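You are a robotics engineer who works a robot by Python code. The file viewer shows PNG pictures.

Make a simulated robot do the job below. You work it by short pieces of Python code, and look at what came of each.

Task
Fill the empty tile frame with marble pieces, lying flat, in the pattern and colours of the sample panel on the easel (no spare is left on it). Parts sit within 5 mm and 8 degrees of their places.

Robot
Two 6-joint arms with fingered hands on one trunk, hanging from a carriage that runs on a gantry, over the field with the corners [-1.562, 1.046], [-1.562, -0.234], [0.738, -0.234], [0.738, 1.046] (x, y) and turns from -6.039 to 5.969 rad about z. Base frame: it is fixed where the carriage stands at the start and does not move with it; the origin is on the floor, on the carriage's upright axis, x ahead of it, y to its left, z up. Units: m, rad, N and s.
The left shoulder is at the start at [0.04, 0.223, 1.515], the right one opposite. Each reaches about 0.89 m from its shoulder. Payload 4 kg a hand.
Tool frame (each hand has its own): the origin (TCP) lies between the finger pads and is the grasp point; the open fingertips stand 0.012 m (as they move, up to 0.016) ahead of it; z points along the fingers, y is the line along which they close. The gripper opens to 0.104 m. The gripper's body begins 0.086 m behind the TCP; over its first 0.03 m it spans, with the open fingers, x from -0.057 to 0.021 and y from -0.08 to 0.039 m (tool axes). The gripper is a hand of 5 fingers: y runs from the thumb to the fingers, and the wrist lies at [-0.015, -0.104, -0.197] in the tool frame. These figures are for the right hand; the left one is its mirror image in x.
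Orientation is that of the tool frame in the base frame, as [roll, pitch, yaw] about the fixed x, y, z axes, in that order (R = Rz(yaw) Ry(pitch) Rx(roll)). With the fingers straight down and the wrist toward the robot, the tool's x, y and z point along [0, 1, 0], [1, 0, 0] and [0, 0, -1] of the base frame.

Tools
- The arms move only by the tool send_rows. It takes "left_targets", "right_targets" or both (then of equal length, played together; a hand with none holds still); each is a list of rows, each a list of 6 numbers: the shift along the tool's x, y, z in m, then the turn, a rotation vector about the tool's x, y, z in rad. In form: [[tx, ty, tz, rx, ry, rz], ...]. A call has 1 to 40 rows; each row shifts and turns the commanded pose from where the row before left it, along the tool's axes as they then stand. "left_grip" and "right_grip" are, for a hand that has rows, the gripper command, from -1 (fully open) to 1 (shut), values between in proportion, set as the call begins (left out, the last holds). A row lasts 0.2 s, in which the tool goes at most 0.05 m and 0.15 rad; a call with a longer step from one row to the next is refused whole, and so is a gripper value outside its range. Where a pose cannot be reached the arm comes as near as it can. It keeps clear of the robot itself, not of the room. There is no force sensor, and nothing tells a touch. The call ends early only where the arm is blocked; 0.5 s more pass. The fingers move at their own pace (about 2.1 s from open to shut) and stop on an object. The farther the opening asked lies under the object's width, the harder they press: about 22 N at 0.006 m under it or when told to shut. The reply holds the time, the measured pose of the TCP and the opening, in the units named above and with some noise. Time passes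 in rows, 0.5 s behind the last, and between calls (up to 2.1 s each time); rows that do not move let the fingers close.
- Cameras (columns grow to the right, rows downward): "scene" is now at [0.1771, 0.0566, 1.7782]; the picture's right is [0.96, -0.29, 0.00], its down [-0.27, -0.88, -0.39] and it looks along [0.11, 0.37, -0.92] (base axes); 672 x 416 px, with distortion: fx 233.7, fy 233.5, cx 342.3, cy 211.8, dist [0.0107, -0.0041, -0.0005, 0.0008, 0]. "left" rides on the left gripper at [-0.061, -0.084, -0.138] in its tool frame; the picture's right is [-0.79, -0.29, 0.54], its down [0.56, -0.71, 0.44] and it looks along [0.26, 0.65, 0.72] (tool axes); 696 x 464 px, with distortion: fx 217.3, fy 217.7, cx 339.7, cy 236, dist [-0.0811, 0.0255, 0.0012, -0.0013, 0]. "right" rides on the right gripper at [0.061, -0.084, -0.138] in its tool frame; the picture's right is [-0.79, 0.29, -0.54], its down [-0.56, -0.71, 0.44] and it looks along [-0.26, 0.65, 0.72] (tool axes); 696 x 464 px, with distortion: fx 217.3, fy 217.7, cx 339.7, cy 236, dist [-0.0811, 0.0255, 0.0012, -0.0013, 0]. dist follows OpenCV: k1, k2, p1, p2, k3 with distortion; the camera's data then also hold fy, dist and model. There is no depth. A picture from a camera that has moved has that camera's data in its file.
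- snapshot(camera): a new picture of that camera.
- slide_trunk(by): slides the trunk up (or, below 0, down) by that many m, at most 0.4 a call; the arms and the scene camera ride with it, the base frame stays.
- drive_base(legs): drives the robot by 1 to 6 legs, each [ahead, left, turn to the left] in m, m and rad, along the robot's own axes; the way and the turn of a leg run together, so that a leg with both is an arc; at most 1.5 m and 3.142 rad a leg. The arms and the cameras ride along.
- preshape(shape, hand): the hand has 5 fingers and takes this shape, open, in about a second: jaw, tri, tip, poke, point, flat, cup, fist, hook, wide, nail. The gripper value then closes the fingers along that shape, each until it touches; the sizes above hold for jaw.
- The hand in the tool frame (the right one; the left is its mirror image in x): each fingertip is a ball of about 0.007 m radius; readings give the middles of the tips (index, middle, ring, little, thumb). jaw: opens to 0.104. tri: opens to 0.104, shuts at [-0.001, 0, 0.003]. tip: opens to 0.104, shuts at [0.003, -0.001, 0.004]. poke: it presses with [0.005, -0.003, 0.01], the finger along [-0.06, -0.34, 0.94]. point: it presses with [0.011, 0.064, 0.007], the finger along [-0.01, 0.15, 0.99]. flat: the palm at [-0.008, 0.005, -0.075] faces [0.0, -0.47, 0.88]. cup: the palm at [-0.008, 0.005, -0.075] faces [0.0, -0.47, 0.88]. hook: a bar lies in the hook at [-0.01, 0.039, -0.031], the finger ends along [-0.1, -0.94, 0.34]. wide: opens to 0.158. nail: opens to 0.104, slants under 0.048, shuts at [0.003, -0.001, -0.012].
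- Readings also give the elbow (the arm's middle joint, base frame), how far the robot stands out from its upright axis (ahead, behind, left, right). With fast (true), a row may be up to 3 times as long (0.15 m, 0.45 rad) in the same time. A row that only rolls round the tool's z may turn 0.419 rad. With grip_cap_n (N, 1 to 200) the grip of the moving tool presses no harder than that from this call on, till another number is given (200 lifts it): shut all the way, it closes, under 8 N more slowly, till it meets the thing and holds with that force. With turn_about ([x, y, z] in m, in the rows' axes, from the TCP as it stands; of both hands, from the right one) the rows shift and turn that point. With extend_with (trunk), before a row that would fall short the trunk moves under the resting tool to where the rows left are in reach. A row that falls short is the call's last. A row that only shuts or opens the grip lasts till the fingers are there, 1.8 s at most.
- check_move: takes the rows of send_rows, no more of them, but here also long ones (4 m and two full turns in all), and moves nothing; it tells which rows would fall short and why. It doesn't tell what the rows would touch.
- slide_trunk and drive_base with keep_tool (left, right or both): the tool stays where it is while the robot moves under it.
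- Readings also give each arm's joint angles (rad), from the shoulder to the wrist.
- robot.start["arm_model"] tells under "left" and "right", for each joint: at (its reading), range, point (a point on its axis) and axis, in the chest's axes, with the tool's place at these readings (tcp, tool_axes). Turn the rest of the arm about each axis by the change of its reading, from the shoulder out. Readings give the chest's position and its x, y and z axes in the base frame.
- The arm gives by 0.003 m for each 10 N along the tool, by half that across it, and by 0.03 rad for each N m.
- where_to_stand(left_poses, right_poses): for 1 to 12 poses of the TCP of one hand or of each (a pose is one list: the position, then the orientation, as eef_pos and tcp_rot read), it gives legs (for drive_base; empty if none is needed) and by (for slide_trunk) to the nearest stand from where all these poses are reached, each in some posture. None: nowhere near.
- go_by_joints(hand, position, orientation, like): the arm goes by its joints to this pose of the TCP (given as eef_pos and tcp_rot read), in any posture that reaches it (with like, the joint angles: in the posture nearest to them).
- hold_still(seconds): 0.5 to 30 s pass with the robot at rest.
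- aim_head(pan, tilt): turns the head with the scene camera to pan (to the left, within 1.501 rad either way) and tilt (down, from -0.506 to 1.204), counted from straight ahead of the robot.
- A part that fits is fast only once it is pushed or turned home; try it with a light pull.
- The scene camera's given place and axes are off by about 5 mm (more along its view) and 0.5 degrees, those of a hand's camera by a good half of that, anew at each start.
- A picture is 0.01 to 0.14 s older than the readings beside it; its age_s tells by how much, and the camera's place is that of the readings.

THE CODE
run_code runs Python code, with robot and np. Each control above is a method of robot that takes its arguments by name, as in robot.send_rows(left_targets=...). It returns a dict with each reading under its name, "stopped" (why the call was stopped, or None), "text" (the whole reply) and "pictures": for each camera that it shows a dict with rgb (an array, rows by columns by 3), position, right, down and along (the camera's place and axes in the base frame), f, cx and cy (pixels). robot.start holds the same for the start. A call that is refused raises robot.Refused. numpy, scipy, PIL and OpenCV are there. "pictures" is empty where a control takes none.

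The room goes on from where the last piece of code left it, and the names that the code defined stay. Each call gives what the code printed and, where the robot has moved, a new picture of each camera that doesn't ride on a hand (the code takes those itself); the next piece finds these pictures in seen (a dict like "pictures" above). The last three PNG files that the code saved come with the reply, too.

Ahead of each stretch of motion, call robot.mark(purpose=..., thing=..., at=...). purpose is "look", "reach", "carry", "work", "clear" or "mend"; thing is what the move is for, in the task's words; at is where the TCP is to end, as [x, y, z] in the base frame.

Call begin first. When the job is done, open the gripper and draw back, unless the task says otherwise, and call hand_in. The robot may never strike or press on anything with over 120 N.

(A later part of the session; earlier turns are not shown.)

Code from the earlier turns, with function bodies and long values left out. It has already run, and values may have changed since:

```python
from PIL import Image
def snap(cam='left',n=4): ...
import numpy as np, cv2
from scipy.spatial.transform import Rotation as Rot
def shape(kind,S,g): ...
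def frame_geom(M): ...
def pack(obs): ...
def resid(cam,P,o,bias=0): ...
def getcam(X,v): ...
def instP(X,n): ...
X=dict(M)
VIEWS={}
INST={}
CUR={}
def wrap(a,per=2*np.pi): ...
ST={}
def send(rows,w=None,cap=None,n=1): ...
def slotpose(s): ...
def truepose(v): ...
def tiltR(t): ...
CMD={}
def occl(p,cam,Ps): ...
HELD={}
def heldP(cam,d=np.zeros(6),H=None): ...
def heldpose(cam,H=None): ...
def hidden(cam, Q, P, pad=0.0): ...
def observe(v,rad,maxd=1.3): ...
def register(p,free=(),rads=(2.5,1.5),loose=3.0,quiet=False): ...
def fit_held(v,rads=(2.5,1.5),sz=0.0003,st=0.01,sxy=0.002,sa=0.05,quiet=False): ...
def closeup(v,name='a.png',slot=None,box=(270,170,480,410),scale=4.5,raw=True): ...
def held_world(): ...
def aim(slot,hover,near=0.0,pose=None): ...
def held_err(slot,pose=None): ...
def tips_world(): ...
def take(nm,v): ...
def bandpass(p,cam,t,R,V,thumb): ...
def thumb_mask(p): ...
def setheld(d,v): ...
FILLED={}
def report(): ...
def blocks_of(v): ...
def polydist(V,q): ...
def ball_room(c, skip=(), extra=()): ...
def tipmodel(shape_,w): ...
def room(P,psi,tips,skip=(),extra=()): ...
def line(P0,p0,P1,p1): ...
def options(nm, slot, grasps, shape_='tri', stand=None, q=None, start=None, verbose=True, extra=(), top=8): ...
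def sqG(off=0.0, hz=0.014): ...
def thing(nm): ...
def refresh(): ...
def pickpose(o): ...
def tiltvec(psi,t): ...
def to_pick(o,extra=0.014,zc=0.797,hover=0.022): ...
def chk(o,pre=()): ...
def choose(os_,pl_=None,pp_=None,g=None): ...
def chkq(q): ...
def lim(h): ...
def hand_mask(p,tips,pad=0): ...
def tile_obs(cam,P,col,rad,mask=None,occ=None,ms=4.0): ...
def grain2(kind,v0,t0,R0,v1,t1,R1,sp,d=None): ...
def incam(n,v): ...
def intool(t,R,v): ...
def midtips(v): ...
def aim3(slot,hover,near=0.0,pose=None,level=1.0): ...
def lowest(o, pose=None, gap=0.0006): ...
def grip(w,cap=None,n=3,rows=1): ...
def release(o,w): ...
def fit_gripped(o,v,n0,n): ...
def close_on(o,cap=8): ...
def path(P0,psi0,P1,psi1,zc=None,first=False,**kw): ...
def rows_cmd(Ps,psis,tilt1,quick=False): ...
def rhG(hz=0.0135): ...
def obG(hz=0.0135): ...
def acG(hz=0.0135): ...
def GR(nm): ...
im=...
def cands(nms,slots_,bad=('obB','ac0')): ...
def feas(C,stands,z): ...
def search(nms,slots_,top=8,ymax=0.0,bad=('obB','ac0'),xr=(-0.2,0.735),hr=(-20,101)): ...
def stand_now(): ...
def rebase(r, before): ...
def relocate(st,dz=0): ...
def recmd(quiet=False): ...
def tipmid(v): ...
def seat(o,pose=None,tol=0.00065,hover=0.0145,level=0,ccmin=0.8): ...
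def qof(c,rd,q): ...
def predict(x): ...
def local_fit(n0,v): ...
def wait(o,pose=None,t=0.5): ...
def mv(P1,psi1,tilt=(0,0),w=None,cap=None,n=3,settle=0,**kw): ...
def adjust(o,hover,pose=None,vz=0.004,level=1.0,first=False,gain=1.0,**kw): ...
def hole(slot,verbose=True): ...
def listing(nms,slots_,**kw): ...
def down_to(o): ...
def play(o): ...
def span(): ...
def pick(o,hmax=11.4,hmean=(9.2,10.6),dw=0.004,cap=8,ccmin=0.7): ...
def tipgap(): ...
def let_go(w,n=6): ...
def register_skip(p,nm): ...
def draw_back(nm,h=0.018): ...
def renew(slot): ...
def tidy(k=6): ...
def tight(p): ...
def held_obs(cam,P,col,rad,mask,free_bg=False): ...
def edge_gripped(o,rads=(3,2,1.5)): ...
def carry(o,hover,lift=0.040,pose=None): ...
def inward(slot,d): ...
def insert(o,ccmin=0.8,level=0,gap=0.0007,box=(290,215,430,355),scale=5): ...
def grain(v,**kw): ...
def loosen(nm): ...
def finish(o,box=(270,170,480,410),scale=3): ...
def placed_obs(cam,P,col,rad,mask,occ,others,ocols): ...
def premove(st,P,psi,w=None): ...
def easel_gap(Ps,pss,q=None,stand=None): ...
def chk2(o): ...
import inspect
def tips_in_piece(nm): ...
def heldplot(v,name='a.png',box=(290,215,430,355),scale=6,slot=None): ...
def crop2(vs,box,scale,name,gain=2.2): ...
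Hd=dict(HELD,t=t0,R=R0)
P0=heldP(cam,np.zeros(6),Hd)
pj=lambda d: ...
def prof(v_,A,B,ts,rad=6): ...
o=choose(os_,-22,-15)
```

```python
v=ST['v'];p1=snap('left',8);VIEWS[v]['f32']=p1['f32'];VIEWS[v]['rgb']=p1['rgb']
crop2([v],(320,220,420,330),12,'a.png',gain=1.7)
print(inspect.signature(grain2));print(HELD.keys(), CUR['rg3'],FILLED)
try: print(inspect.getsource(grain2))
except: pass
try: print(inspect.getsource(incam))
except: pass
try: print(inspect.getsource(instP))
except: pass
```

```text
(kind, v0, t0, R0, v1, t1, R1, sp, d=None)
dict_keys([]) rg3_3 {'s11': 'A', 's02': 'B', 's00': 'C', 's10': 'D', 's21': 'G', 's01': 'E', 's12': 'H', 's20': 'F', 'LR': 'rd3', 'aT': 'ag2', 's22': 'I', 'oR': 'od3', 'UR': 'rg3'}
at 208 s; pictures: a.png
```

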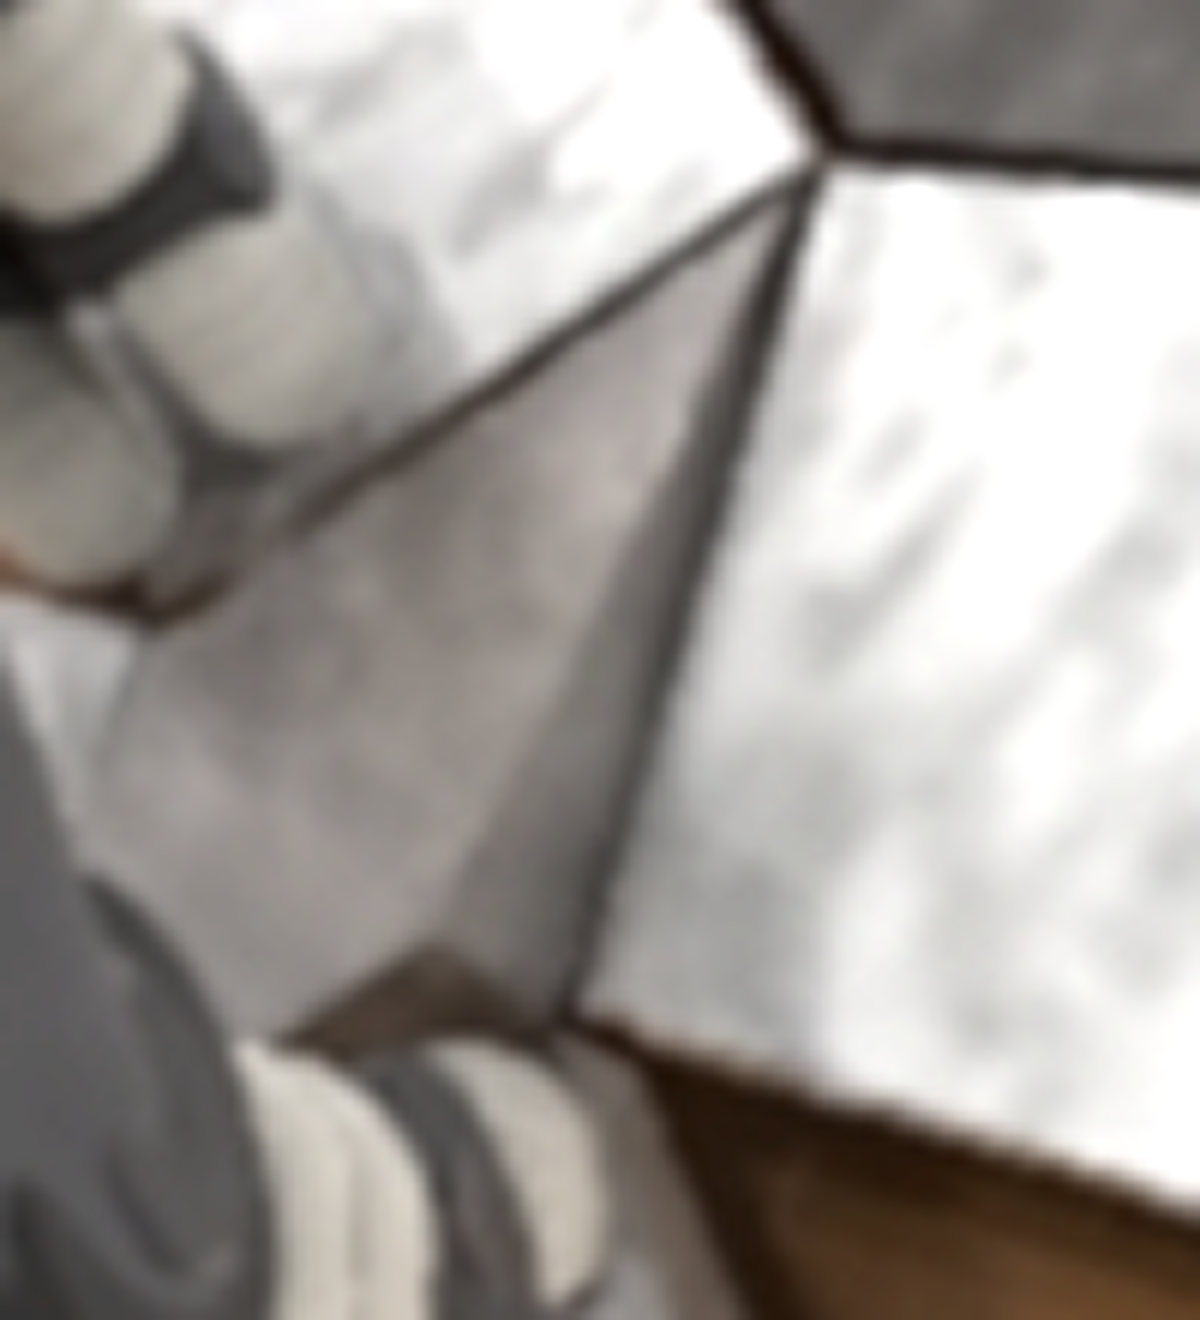

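```python
from scipy.optimize import least_squares
cam=getcam(X,v);sp_=slotpose('UR');V0=shape('rh',X['S'],X['g'])
def prism(x,kind='rh',sp_=sp_):
    V0=shape(kind,X['S'],X['g']);L=np.r_[np.c_[V0,np.zeros(len(V0))],np.c_[V0,-X['th']*np.ones(len(V0))]]
    R=Rot.from_rotvec([0,0,sp_[2]]).as_matrix()@Rot.from_rotvec(x[3:]).as_matrix()
    return L@R.T+np.r_[sp_[:2],X['zf']+X['th']]+x[:3]
print(np.round(cam.proj(prism(np.zeros(6))),1),np.degrees(sp_[2]))
U=cam.proj(prism(np.zeros(6)))[:4]
pts=np.array([[385.8,235.4],[355.5,298.0],[332.0,272.5]]);idx=[int(np.argmin(np.linalg.norm(U-p,axis=1))) for p in pts];print(idx)
def f(x):
    P=prism(x);u=cam.proj(P)
    return np.r_[((u[idx]-pts)/np.array([[1.0],[0.5],[1.0]])).ravel(),(P[[4+idx[0],4+idx[2]],2]-X['zf'])/0.0007,x[:2]/0.01]
r=least_squares(f,np.r_[0,0,0.005,0,0,0],x_scale=[1e-3]*3+[.02]*3);x=r.x;print(np.round(r.fun,2));P=prism(x)
print('height over floor',np.round((P[:,2]-X['zf'])*1000,1),'x',np.round(x[:3]*1000,2),np.round(np.degrees(x[3:]),1))
m=tight(VIEWS[v])
for rad in (2,1.3):
    ob=pack(held_obs(cam,prism(x),'g',rad,m,True))
    def f2(x):
        P=prism(x);u=cam.proj(P)
        return np.r_[resid(cam,P,ob,X['Lbias'])*ob['w']/0.6,((u[idx]-pts)/np.array([[1.5],[0.5],[1.5]])).ravel(),(P[[4+idx[0],4+idx[2]],2]-X['zf'])/0.0007,x[:2]/0.01]
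    r=least_squares(f2,x,x_scale=[1e-3]*3+[.02]*3,loss='soft_l1');x=r.x;P=prism(x)
    print('height over floor',np.round((P[:,2]-X['zf'])*1000,1),'x',np.round(x[:3]*1000,2),np.round(np.degrees(x[3:]),1),len(ob['w']))
def gaps(P,nms):
    for nm in nms:
        Q=instP(X,CUR[nm]);Q=Q[:len(Q)//2,:2];c=P[:,:2].mean(0);best=None
        for k in range(len(Q)):
            a,b=Q[k],Q[(k+1)%len(Q)];e=b-a;n=np.array([e[1],-e[0]])/np.linalg.norm(e);d=(c-a)@n
            if best is None or d>best[0]: best=(d,a,n)
        print(nm,'vertex gaps mm',np.round((P[:,:2]-best[1])@best[2]*1000,1),'normal in tool',np.round(ST['TR'][:2,:2].T@best[2],2))
gaps(P,'GHAI')
print('tool coords',np.round((P-ST['TP'])@ST['TR']*1000,1),ST['rd']['left_fingertips'])
im=Image.open('a.png').convert('RGB');from PIL import ImageDraw;dr=ImageDraw.Draw(im);u=(cam.proj(P)-[320,220]+0.5)*12
for k in range(4):
    dr.line([tuple(u[k]),tuple(u[(k+1)%4])],fill=(255,255,0));dr.line([tuple(u[4+k]),tuple(u[4+(k+1)%4])],fill=(0,255,255));dr.line([tuple(u[k]),tuple(u[4+k])],fill=(0,255,255))
im.save('b.png')
```

```text
[[308.6 337.2]
 [365.5 302.6]
 [386.9 234.5]
 [333.2 271.9]
 [318.  338.9]
 [372.7 306.2]
 [392.5 241. ]
 [340.8 276.3]] 90.06009535297443
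[2, 1, 3]
[-0.13  0.28  0.06 -0.06  0.09 -0.1   0.1   0.01  0.18  0.1 ]
height over floor [22.9 23.  11.8 11.8 11.1 11.2  0.1  0. ] x [1.81 0.97 5.12] [14.9 -6.2 -0.6]
height over floor [22.5 23.1 12.5 11.9 10.7 11.4  0.8  0.1] x [1.89 0.45 5.26] [15.  -5.5 -0.5] 91
height over floor [23.1 23.5 12.4 12.  11.3 11.8  0.7  0.2] x [1.59 0.54 5.52] [15.4 -5.9  0.1] 88
Traceback (most recent call last):
  File "code120", line 30, in <module>
    gaps(P,'GHAI')
    ~~~~^^^^^^^^^^
  File "code120", line 25, in gaps
    Q=instP(X,CUR[nm]);Q=Q[:len(Q)//2,:2];c=P[:,:2].mean(0);best=None
  File "code120", line 4, in prism
    V0=shape(kind,X['S'],X['g']);L=np.r_[np.c_[V0,np.zeros(len(V0))],np.c_[V0,-X['th']*np.ones(len(V0))]]
UnboundLocalError: cannot access local variable 'V' where it is not associated with a value
at 208 s; pictures: none, as the robot has not moved
```

```python
import dis,types,gc
prism6=prism
def used(code):
    s=set(i.argval for i in dis.get_instructions(code) if i.opname=='LOAD_GLOBAL')
    for c in code.co_consts:
        if isinstance(c,types.CodeType): s|=used(c)
    return s
FN={k:v_ for k,v_ in list(globals().items()) if isinstance(v_,types.FunctionType) and v_.__globals__ is globals()}
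print([k for k,v_ in FN.items() if 'prism' in used(v_.__code__)])
for g_ in ['f','x','r','P','U','m','ob','im','dr','u','V0','sp_','cam','pts','idx','pj','prof','crop2','gaps','heldplot','p0','p1','a','b','s','n','T','q','k','d','U0','P0','Hd','f2','used','FN','ts','pr']:
    l=[k for k,v_ in FN.items() if g_ in used(v_.__code__)]
    if l: print(g_,l)
print([ (o_,o_.__code__.co_filename) for o_ in gc.get_objects() if isinstance(o_,types.FunctionType) and o_.__name__=='prism'])
dis.dis(instP);dis.dis(heldP)
```

```text
['tileP', 'frame_geom', 'instP', 'heldP', 'f', 'f2']
ob ['f2']
cam ['f', 'pj', 'f2']
pts ['f', 'f2']
idx ['f', 'f2']
T ['nyaw']
Hd ['pj']
used ['used']
[(<function prism at 0x7fd1a0d2f380>, 'code120')]
 30           RESUME                   0

 31           LOAD_GLOBAL              0 (INST)
              LOAD_FAST                1 (n)
              BINARY_SUBSCR
              UNPACK_SEQUENCE          3
              STORE_FAST_STORE_FAST   35 (kind, col)
              STORE_FAST_LOAD_FAST    64 (base, X)
              LOAD_FAST                4 (base)
              BINARY_SUBSCR
              STORE_FAST               5 (z0)

 32           LOAD_GLOBAL              3 (prism + NULL)
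              LOAD_GLOBAL              5 (place2 + NULL)
              LOAD_GLOBAL              7 (shape + NULL)
              LOAD_FAST_LOAD_FAST     32 (kind, X)
              LOAD_CONST               1 ('S')
              BINARY_SUBSCR
              LOAD_FAST                0 (X)
              LOAD_CONST               2 ('g')
              BINARY_SUBSCR
              CALL                     3
              LOAD_FAST_LOAD_FAST      1 (X, n)
              LOAD_CONST               3 ('x')
              BINARY_OP                0 (+)
              BINARY_SUBSCR
              LOAD_FAST_LOAD_FAST      1 (X, n)
              LOAD_CONST               4 ('y')
              BINARY_OP                0 (+)
              BINARY_SUBSCR
              LOAD_FAST_LOAD_FAST      1 (X, n)
              LOAD_CONST               5 ('a')
              BINARY_OP                0 (+)
              BINARY_SUBSCR
              CALL                     4
              LOAD_FAST_LOAD_FAST     85 (z0, z0)
              LOAD_FAST                0 (X)
              LOAD_CONST               6 ('th')
              BINARY_SUBSCR
              BINARY_OP                0 (+)
              CALL                     3
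              RETURN_VALUE
 48           RESUME                   0

 49           LOAD_FAST                2 (H)
              COPY                     1
              TO_BOOL
              POP_JUMP_IF_TRUE         6 (to L1)
              POP_TOP
              LOAD_GLOBAL              0 (HELD)
      L1:     STORE_FAST               2 (H)
              LOAD_GLOBAL              3 (prism + NULL)
              LOAD_GLOBAL              5 (shape + NULL)
              LOAD_FAST                2 (H)
              LOAD_CONST               1 ('kind')
              BINARY_SUBSCR
              LOAD_GLOBAL              6 (X)
              LOAD_CONST               2 ('S')
              BINARY_SUBSCR
              LOAD_GLOBAL              6 (X)
              LOAD_CONST               3 ('g')
              BINARY_SUBSCR
              CALL                     3
              LOAD_GLOBAL              6 (X)
              LOAD_CONST               4 ('th')
              BINARY_SUBSCR
              UNARY_NEGATIVE
              LOAD_CONST               5 (0)
              CALL                     3
              STORE_FAST               3 (V)

 50           LOAD_FAST                3 (V)
              LOAD_GLOBAL              8 (Rot)
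              LOAD_ATTR               11 (from_rotvec + NULL|self)
              LOAD_FAST                1 (d)
              LOAD_CONST               6 (3)
              LOAD_CONST               0 (None)
              BINARY_SLICE
              CALL                     1
              LOAD_ATTR               13 (as_matrix + NULL|self)
              CALL                     0
              LOAD_ATTR               14 (T)
              BINARY_OP                4 (@)
              LOAD_FAST                1 (d)
              LOAD_CONST               0 (None)
              LOAD_CONST               6 (3)
              BINARY_SLICE
              BINARY_OP                0 (+)
              LOAD_FAST                2 (H)
              LOAD_CONST               7 ('R')
              BINARY_SUBSCR
              LOAD_ATTR               14 (T)
              BINARY_OP                4 (@)
              LOAD_FAST                2 (H)
              LOAD_CONST               8 ('t')
              BINARY_SUBSCR
              BINARY_OP                0 (+)
              STORE_FAST               3 (V)

 51           LOAD_FAST_LOAD_FAST     48 (V, cam)
              LOAD_ATTR               16 (R)
              BINARY_OP                4 (@)
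              LOAD_FAST                0 (cam)
              LOAD_ATTR               18 (o)
              BINARY_OP                0 (+)
              RETURN_VALUE
at 208 s; pictures: none, as the robot has not moved
```

```python
def prism(V,z0,z1):
    V=np.asarray(V);return np.r_[np.c_[V,np.full(len(V),z1)],np.c_[V,np.full(len(V),z0)]]
print(np.abs(heldP(getcam(X,'L109'),np.zeros(6),Hd)-P0).max(), np.round(frame_geom(X),4)[[0,4,8,16]], [k for k,v_ in FN.items() if 'nyaw' in used(v_.__code__)])
P=prism6(x)
gaps(P,'GHAI')
print('tool coords',np.round((P-ST['TP'])@ST['TR']*1000,1),ST['rd']['left_fingertips'])
im=Image.open('a.png').convert('RGB');from PIL import ImageDraw;dr=ImageDraw.Draw(im);u=(cam.proj(P)-[320,220]+0.5)*12
for k in range(4):
    dr.line([tuple(u[k]),tuple(u[(k+1)%4])],fill=(255,255,0));dr.line([tuple(u[4+k]),tuple(u[4+(k+1)%4])],fill=(0,255,255));dr.line([tuple(u[k]),tuple(u[4+k])],fill=(0,255,255))
for nm in 'GHAI':
    u=(cam.proj(instP(X,CUR[nm]))-[320,220]+0.5)*12
    for k in range(4): dr.line([tuple(u[k]),tuple(u[(k+1)%4])],fill=(255,0,0))
im.save('b.png')
```

```text
0.0 [[0.5814 0.1846 0.7603]
 [0.5814 0.1846 0.7462]
 [0.5714 0.3746 0.7603]
 [0.5714 0.3746 0.7535]] []
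G vertex gaps mm [40.3 40.   1.2  1.5 43.8 43.5  4.7  5. ] normal in tool [-0.02 -1.  ]
H vertex gaps mm [ 3.8  3.8 42.4 42.4  0.3  0.3 39.  39. ] normal in tool [0.02 1.  ]
A vertex gaps mm [44.3  4.   2.7 43.  41.8  1.4  0.1 40.5] normal in tool [0.72 0.69]
I vertex gaps mm [-0.4 39.5 40.3  0.3  2.1 42.1 42.8  2.9] normal in tool [-0.72 -0.7 ]
tool coords [[ 52.8 -17.    0.4]
 [ -4.2 -15.7  -0.1]
 [-43.8  23.5  11.6]
 [ 13.2  22.3  12.2]
 [ 52.6 -20.7  12.1]
 [ -4.4 -19.4  11.6]
 [-44.   19.9  23.3]
 [ 13.   18.6  23.9]] [[-0.0076, 0.0288, 0.0032], [0.0099, 0.0294, 0.0036], [0.0267, -0.0078, -0.0558], [0.0427, -0.0101, -0.0621], [-0.0002, -0.0301, 0.0032]]
at 208 s; pictures: b.png
```

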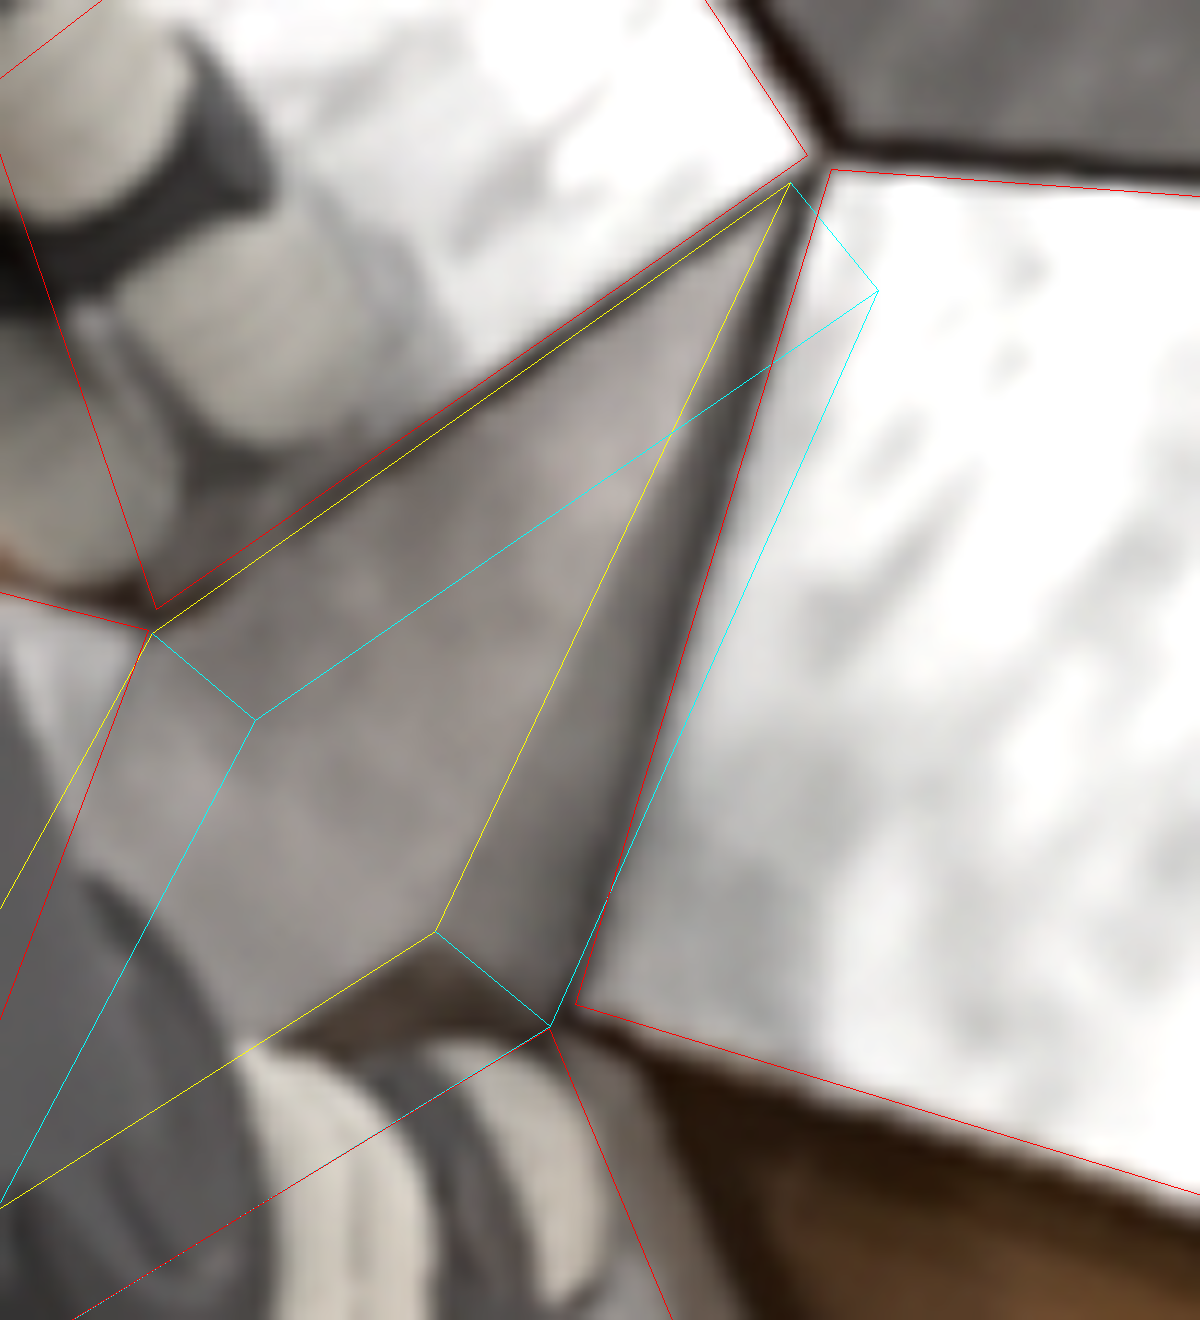

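```python
dP=ST['TR']@np.array([-0.0003,0.0073,0])+[0,0,0.001];dP[2]=0.001
robot.mark(purpose='mend',thing=thing('rg3'),at=(ST['TP']+dP).tolist())
TP0,TR0=ST['TP'].copy(),ST['TR'].copy()
Ps=[CMD['P']+dP*[h,h,min(1,2*h)] for h in (0.4,0.7,0.88,1.0)]
rows,Pn,Rn=rows_cmd(Ps,[CMD['psi']]*4,CMD['R'][:2,2],False);print(np.round(rows,4))
p=send(rows+[[0]*6],None,None,4);CMD.update(P=Pn,R=Rn);p['cmd']=dict(CMD);p['rows']=4
v=register(p);print('moved',np.round(TR0.T@(ST['TP']-TP0)*1000,2),ST['rd']['left_fingertips'])
closeup(v,'b.png',slot=o['slot'],box=(280,205,440,365),scale=5)
```

```text
[[-0.0001  0.0029 -0.0007  0.     -0.      0.    ]
 [-0.0001  0.0022 -0.0002  0.      0.      0.    ]
 [-0.0001  0.0013  0.      0.      0.      0.    ]
 [-0.      0.0009  0.      0.      0.      0.    ]]
L122 t 209.6 res 0.18 n1112 dv [-0.  -0.6  0.9  0.1  0.2  1.3] true-cmd [0.8  0.41 0.8 ] 0.04deg tilt [1.2 2. ]
moved [-0.51  7.43 -0.93] [[-0.0076, 0.0288, 0.0032], [0.0099, 0.0294, 0.0036], [0.0256, -0.0073, -0.055], [0.0427, -0.0101, -0.0621], [-0.0002, -0.0301, 0.0032]]
at 210 s; pictures: scene, b.png
```

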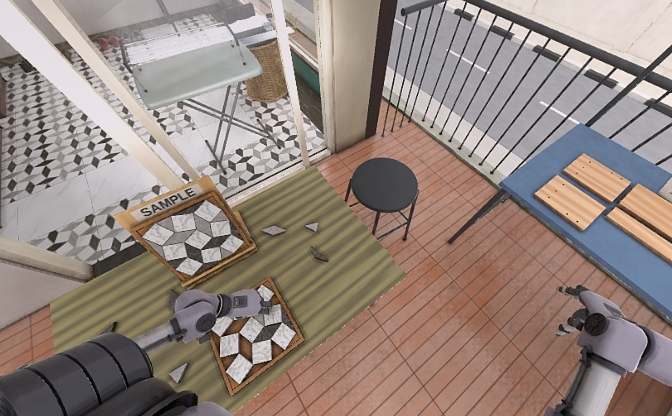

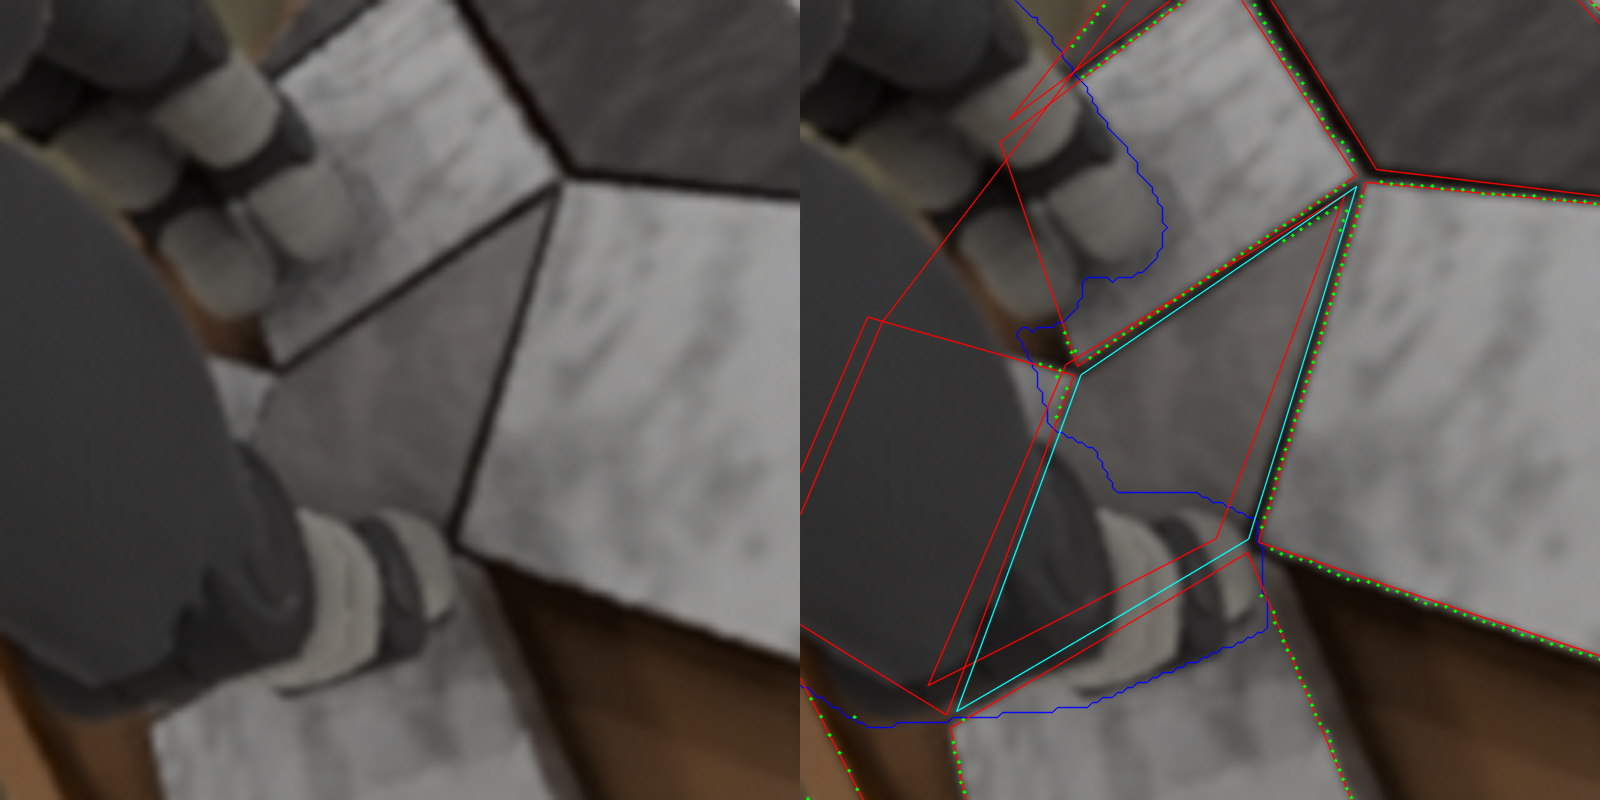

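```python
n=CUR['rg3'];hp=hole('UR',False)[0]
X[n+'x'],X[n+'y']=hp[:2];X[n+'a']=X[n+'a']+wrap(hp[2]-X[n+'a'],np.pi)
VIEWS['L121']['skip'].add('rg3');observe('L121',1.5)
finish(o,box=(270,190,450,380),scale=4.4)
```

```text
L123 t 210.6 res 0.19 n1219 dv [ 0.6 -0.9  0.7 -0.4 -0.2 -0.2] true-cmd [1.18 0.79 1.01] 0.03deg tilt [0.8 1.7]
 since release mm [0.06 0.09] deg -0.06 corr 0.70 n1525
s11 A dx,dy mm [0.13 0.6 ] deg 0.15
s02 B dx,dy mm [-0.65  0.73] deg -0.16
s00 C dx,dy mm [ 0.34 -0.41] deg -0.37
s10 D dx,dy mm [-0.66 -0.24] deg -0.56
s21 G dx,dy mm [0.17 0.4 ] deg -0.24
s01 E dx,dy mm [-0.56  0.89] deg -0.44
s12 H dx,dy mm [-0.05  0.46] deg 0.20
s20 F dx,dy mm [ 0.2  -0.47] deg -0.35
LR rd3 dx,dy mm [-1.75 -0.62] deg -1.66
aT ag2 dx,dy mm [-0.49 -0.5 ] deg -0.97
s22 I dx,dy mm [ 0.05 -0.26] deg -0.23
oR od3 dx,dy mm [0.08 0.07] deg -0.79
UR rg3 dx,dy mm [0.12 0.74] deg -0.41
at 211 s; pictures: scene, a.png
```

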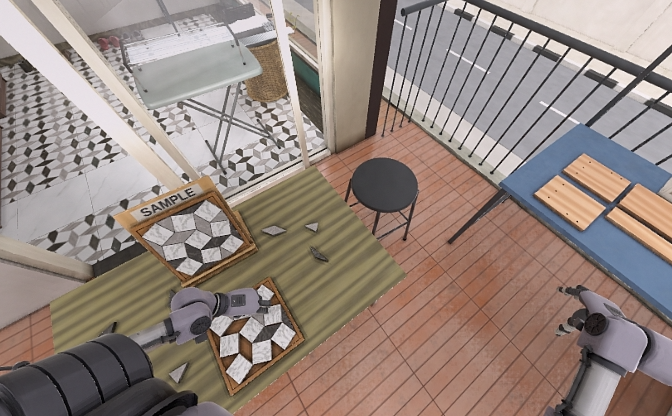

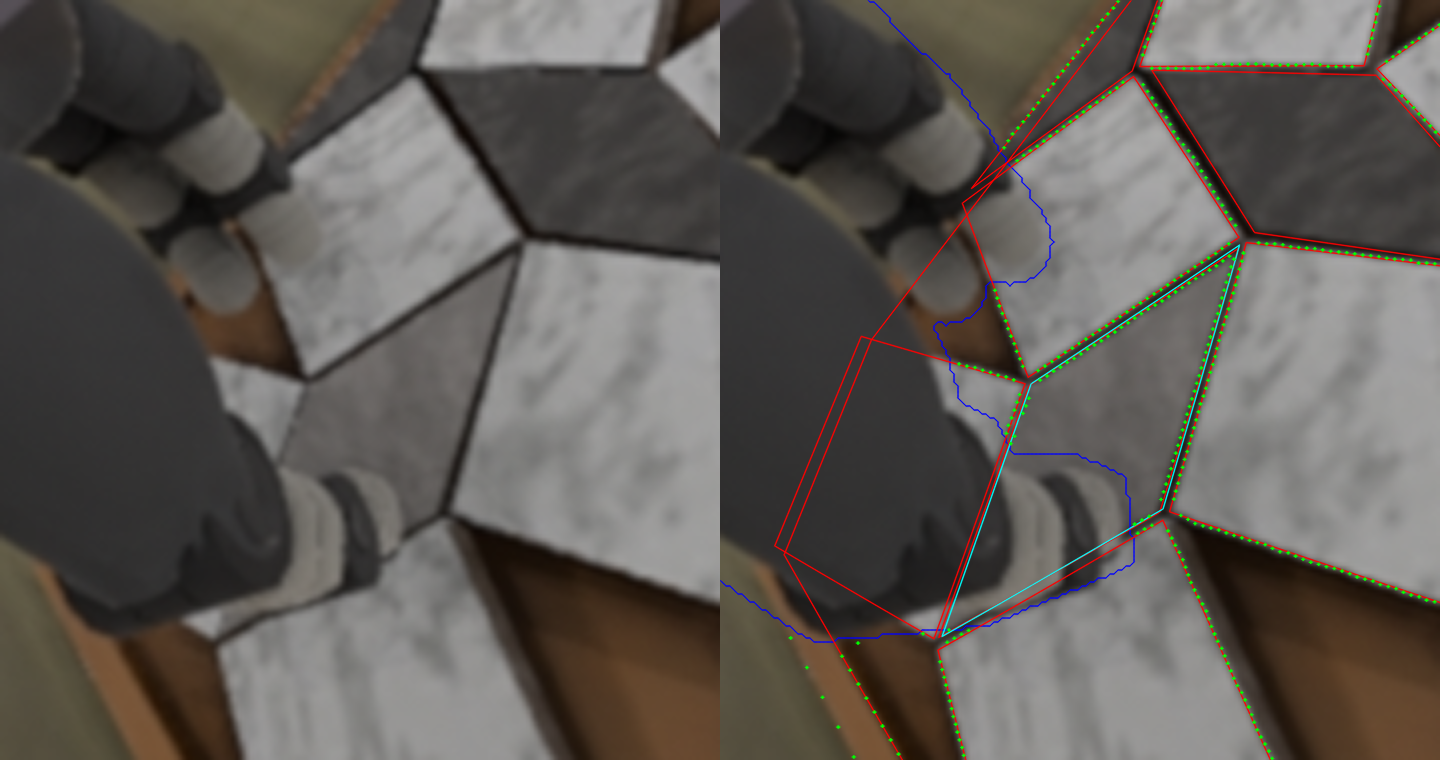

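```python
recmd()
os_=options('ag3','aR',acG(0.0137),top=4)
o=choose(os_,56,16)
assert chk2(o)
v,ok=to_pick(o);o['vh']=v;print(ok);tips_in_piece(o['nm'])
closeup(v,'a.png',box=(250,150,500,410),scale=3.3)
```

```text
command frame shifted [ 0.4 -0.   0.3  0.6 -0.8 -0.8]
0 ag3 aR ac2 pick 16 place 56 travel 8.1 margin 0.12 sv 0.079 step 0.20 ['225.0', 'rim', '0'] ['-7.0', 'I', '9.7']
easel gap (np.float64(0.094), 10)
10 every row is in reach
L124 t 213.5 res 0.20 n114 dv [ 0.   0.4 -0.3  1.7  0.2  0.7] true-cmd [ 0.42 -0.44  0.05] -0.03deg tilt [-1.8 -3.5]
 piece vs map mm [0.04 0.4 ] deg -0.66 points 46 res 0.12
True
tips in piece frame mm (index, middle, thumb) [[-27.6, -20.5, 32.7], [-13.5, -31.1, 31.9], [11.3, 25.4, 32.0]]
at 214 s; pictures: scene, a.png
```

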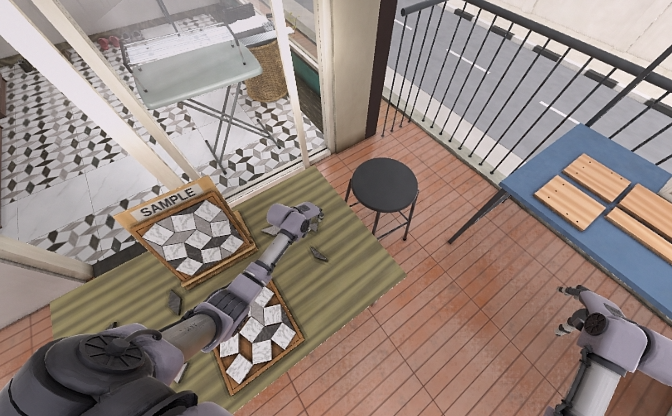

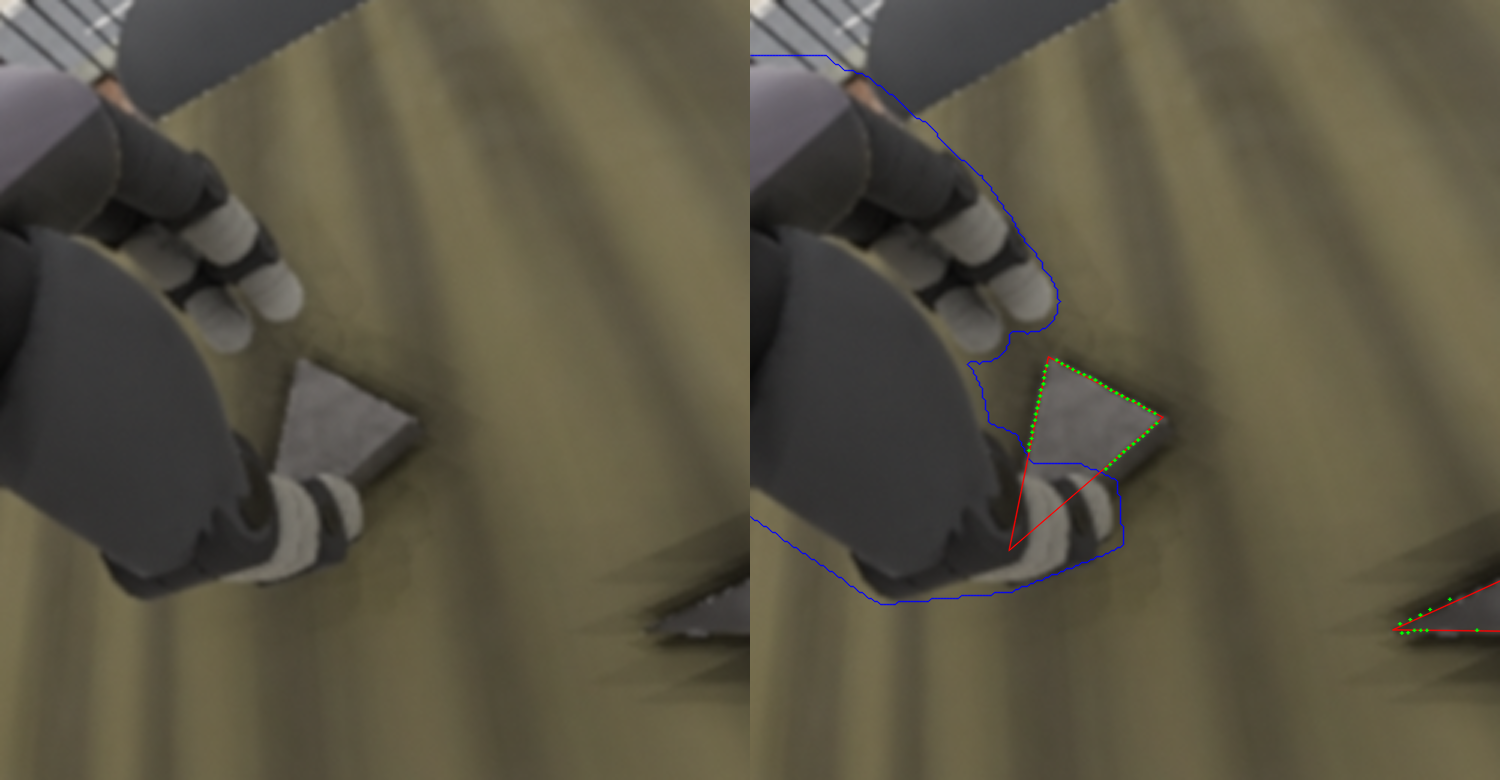

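```python
o['tol']=0.0015
pick(o,hmax=11.4,hmean=(9.3,10.8),dw=0.0058,cap=5,ccmin=-1)
edge_gripped(o);closeup(o['vg'],'a.png',box=(280,205,440,365),scale=5)
```

```text
L125 t 214.6 res 0.10 n61 dv [-0.1  0.3  0.2  0.2  0.1  1. ] true-cmd [ 0.15 -0.93  1.29] 0.43deg tilt [-2.2 -3.1]
 at grasp: error in tool axes mm [-0.25 -0.42 -1.58] tips over base [12.5 11.8 11.9]
L126 t 215.3 res 0.12 n56 dv [ 0.3 -0.3  1.  -0.  -0.5  1.3] true-cmd [ 0.47 -0.01  0.3 ] 0.30deg tilt [-0.5 -3.7]
 at grasp: error in tool axes mm [0.8  0.53 1.  ] tips over base [10.   9.3  9.3]
L127 t 217.1 res 0.38 n7 dv [ 0.1  0.   0.   0.  -0.1  0.2] true-cmd [ 0.29  0.38 -0.83] 0.25deg tilt [-1.1 -3.6]
 w 0.0275 tips [[-0.0076, 0.0199, 0.0044], [0.01, 0.02, 0.0039], [-0.0001, -0.023, 0.0024]] over base [7.5 8.  8.8]
 moved by grip (grain) mm [-1.53  0.42] deg 3.81 corr 0.75 n733 sd [ 0.17  0.22 17.2 ]
 span less nominal -3.1
 moved by grip (edges) mm [-1.27  0.8 ] deg 1.60 res 0.19 n41 sd [0.16 0.09 9.58]
at 217 s; pictures: scene, a.png
```

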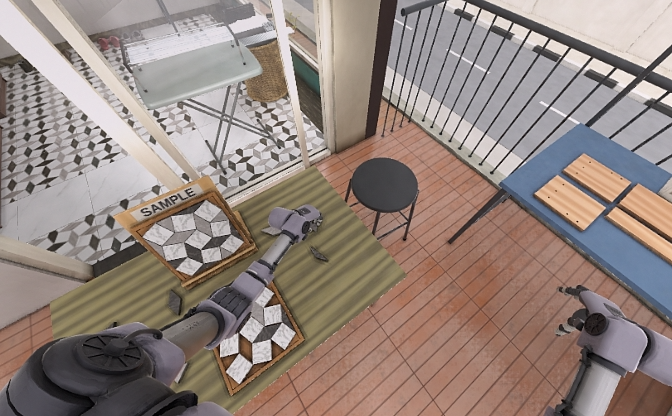

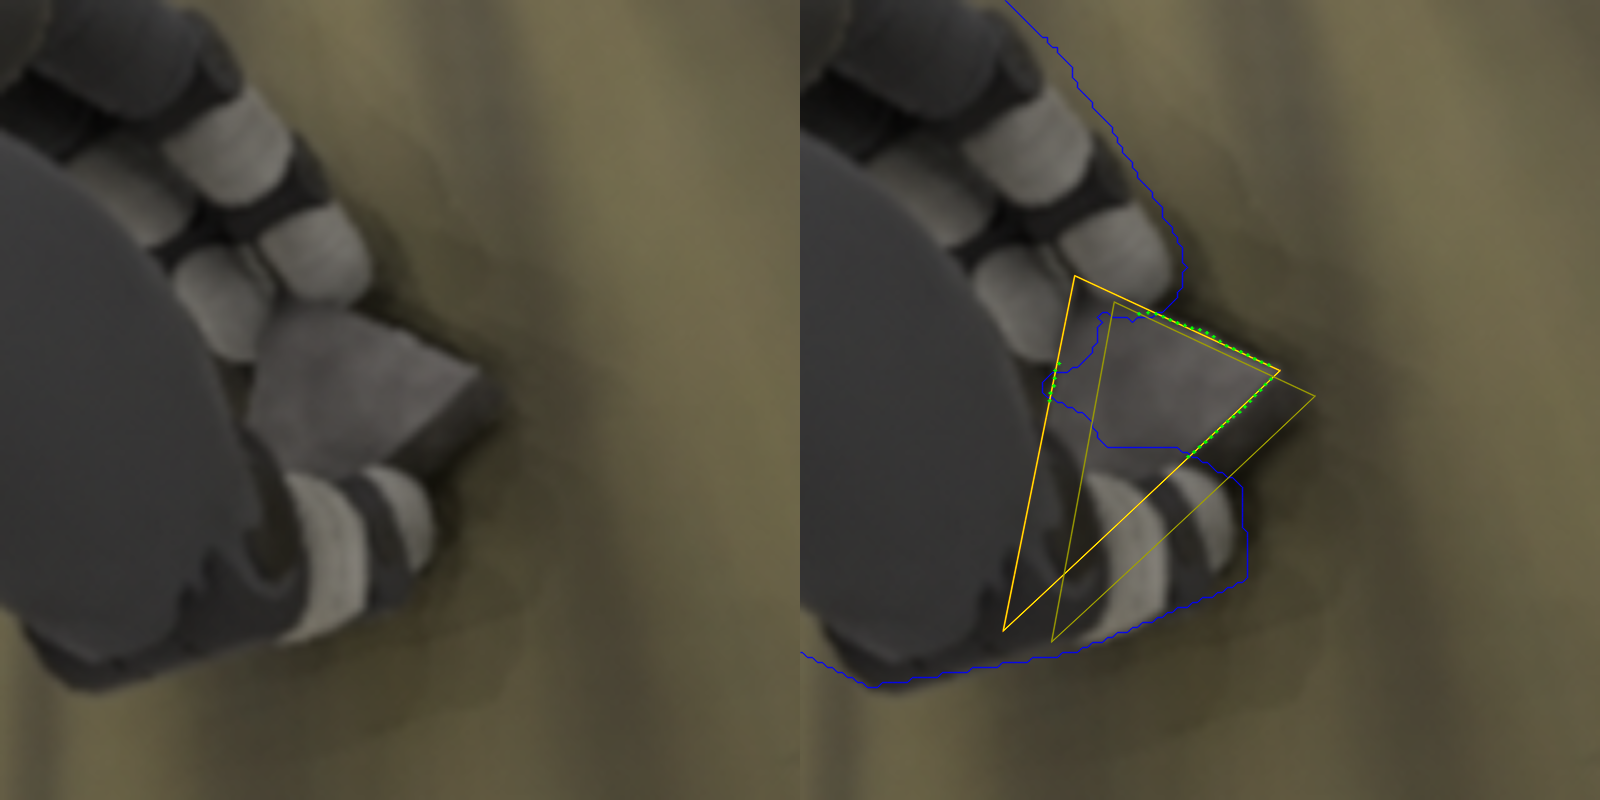

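```python
from scipy.ndimage import map_coordinates as mc
def table_shift(v0,v1,z=None,R=0.16):
    # camera motion between two near views from the table's grain; returns the correction of v1's place (mm, world)
    z=X['zt'] if z is None else z;c0,c1=getcam(X,v0),getcam(X,v1);TPs=ST['TP']
    g=np.arange(-R,R,0.0012);G=np.stack(np.meshgrid(g,g),-1).reshape(-1,2)+TPs[:2];P=np.c_[G,np.full(len(G),z)]
    ok=(np.linalg.norm(G-TPs[:2],axis=1)>0.06)&(G[:,1]>0.2)&(G[:,1]<0.72)&(G[:,0]<0.95)&(((P-c0.o)@c0.R.T)[:,2]>0.06)
    for nm,n in CUR.items():
        if n and INST[n][2]=='zt': ok&=np.linalg.norm(G-[X[n+'x'],X[n+'y']],axis=1)>0.075
    P=P[ok];u0=c0.proj(P);ok=(u0[:,0]>15)&(u0[:,0]<680)&(u0[:,1]>15)&(u0[:,1]<450);P,u0=P[ok],u0[ok]
    M=cv2.dilate((VIEWS[v0]['mask']|VIEWS[v1]['mask']).astype(np.uint8),np.ones((15,15),np.uint8));ok=M[u0[:,1].astype(int),u0[:,0].astype(int)]==0;P,u0=P[ok],u0[ok]
    bp=lambda v:(lambda I:cv2.GaussianBlur(I,(0,0),1.2)-cv2.GaussianBlur(I,(0,0),6))(np.log(VIEWS[v]['f32'].mean(2)+3).astype(np.float32))
    I0,I1=bp(v0),bp(v1);a=mc(I0,[u0[:,1],u0[:,0]],order=1)
    def f(x):
        Q=(P-TPs-x[:3])@Rot.from_rotvec(x[3:]).as_matrix()+TPs;u=c1.proj(Q);return np.r_[(mc(I1,[u[:,1],u[:,0]],order=1,mode='nearest')-a)/0.006/5,x[:3]/0.002,x[3:]/0.003]
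    r=least_squares(f,np.zeros(6),x_scale=[1e-3]*6,diff_step=None,jac=lambda x:np.stack([(f(x+e)-f(x-e))/2e-4 for e in np.eye(6)*1e-4],1),loss='soft_l1')
    sd=np.sqrt(np.diag(np.linalg.inv(r.jac.T@r.jac)));print(v0,v1,'n',len(P),'corr mm/mrad',np.round(r.x*1000,2),'sd',np.round(sd*1000,2),'rms',np.std(r.fun[:-6])*5*0.006,np.std(a));return r.x
print(VIEWS['L127']['mask'].dtype,VIEWS['L127']['mask'].mean())
for a_,b_ in (('L126','L127'),('L125','L126'),('L124','L125'),('L124','L127')): table_shift(a_,b_)
for v_ in ('L124','L125','L126','L127'): print(v_,VIEWS[v_]['rd']['left_eef_pos'],np.round(VIEWS[v_]['cmd']['P'],4),np.round(getcam(X,v_).o,4),VIEWS[v_]['rd']['left_joint angles'])
```

```text
uint8 55.441717449464925
L126 L127 n 17323 corr mm/mrad [-0.1  -0.17  0.85 -0.21  0.1   1.65] sd [0.15 0.07 0.09 0.95 1.63 0.84] rms 0.002836662215912881 0.02370327
L125 L126 n 17316 corr mm/mrad [-0.35 -0.31  0.52  0.26  0.76  2.23] sd [0.14 0.07 0.09 0.96 1.66 0.83] rms 0.003097188241427853 0.023949746
L124 L125 n 17622 corr mm/mrad [ 0.87  0.72 -1.24  1.5   1.33 -3.55] sd [0.13 0.07 0.09 0.94 1.66 0.84] rms 0.004799604980441468 0.024791233
L124 L127 n 17621 corr mm/mrad [0.07 0.18 0.23 1.05 2.09 0.66] sd [0.15 0.07 0.09 0.95 1.7  0.83] rms 0.004214925683413504 0.024791833
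L124 [0.8305, 0.522, 0.7834] [0.8304 0.5238 0.7819] [0.7651 0.4447 0.9163] [0.162, 0.241, 0.0, 1.321, 0.401, -0.846, -0.262]
L125 [0.8301, 0.5238, 0.7609] [0.8299 0.5244 0.7602] [0.7645 0.4447 0.8961] [0.183, 0.229, 0.0, 1.23, 0.415, -0.782, -0.3]
L126 [0.8304, 0.5248, 0.7598] [0.8302 0.5247 0.7586] [0.7641 0.4467 0.8935] [0.188, 0.232, 0.0, 1.216, 0.431, -0.777, -0.321]
L127 [0.8303, 0.5249, 0.7598] [0.8302 0.5247 0.7586] [0.7639 0.4471 0.8924] [0.188, 0.232, 0.0, 1.216, 0.431, -0.777, -0.321]
at 217 s; pictures: none, as the robot has not moved
```

```python
def shift_view(v,dw):
    c0=getcam(X,v).o.copy();J=[]
    for i in range(3):
        X[v+'d%d'%i]+=1e-4;J.append((getcam(X,v).o-c0)/1e-4);X[v+'d%d'%i]-=1e-4
    dd=np.linalg.solve(np.array(J).T,dw)
    for i in range(3): X[v+'d%d'%i]+=dd[i]
    refresh()
tp=ST['TP'].copy();shift_view('L127',np.array([0,0,0.00064]));print((ST['TP']-tp)*1000,(tips_world()[[0,1,4],2]-X['zt'])*1000)
edge_gripped(o)
o['pose']=inward(o['slot'],0.0005);hole(o['slot'])
v,e,cc=carry(o,0.0155,pose=o['pose']);print(play(o),cc)
closeup(v,'a.png',slot=o['slot'],box=(280,205,440,365),scale=5)
```

```text
[0.   0.   0.64] [8.15494907 8.60362182 9.4470473 ]
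 moved by grip (edges) mm [-0.97  1.1 ] deg 1.58 res 0.15 n41 sd [0.15 0.09 9.33]
aR ['G', 'rim', 'I'] offset mm [0.5  0.08] deg -0.19 play 1.64 mm
L128 t 220.3 res 0.19 n976 dv [-0.7 -0.2  0.2 -0.3  0.1 -0.5] true-cmd [-0.61  1.04  1.46] 0.14deg tilt [-0.2  0.2]
 grain: tips moved [0. 0. 0.] rest mm [-0.1  -0.23  0.01] deg [ 1.14 -1.14 -0.84] corr 0.92 n704 sd [ 0.2  0.3  0.3 17.3 21.1 14.7]
 +edges: rest mm [-0.18 -0.18  0.02] deg [ 1.29 -1.13 -0.47] res 0.17 n37 sd [ 0.1  0.3  0.3 13.4 19.8 10.8]
 held vs aR dx,dy mm [-0.91  0.68] deg -0.58 bottom corners over floor [18.  17.3 16.5]
0.00023030384669641617 0.9176895936843671
at 220 s; pictures: scene, a.png
```

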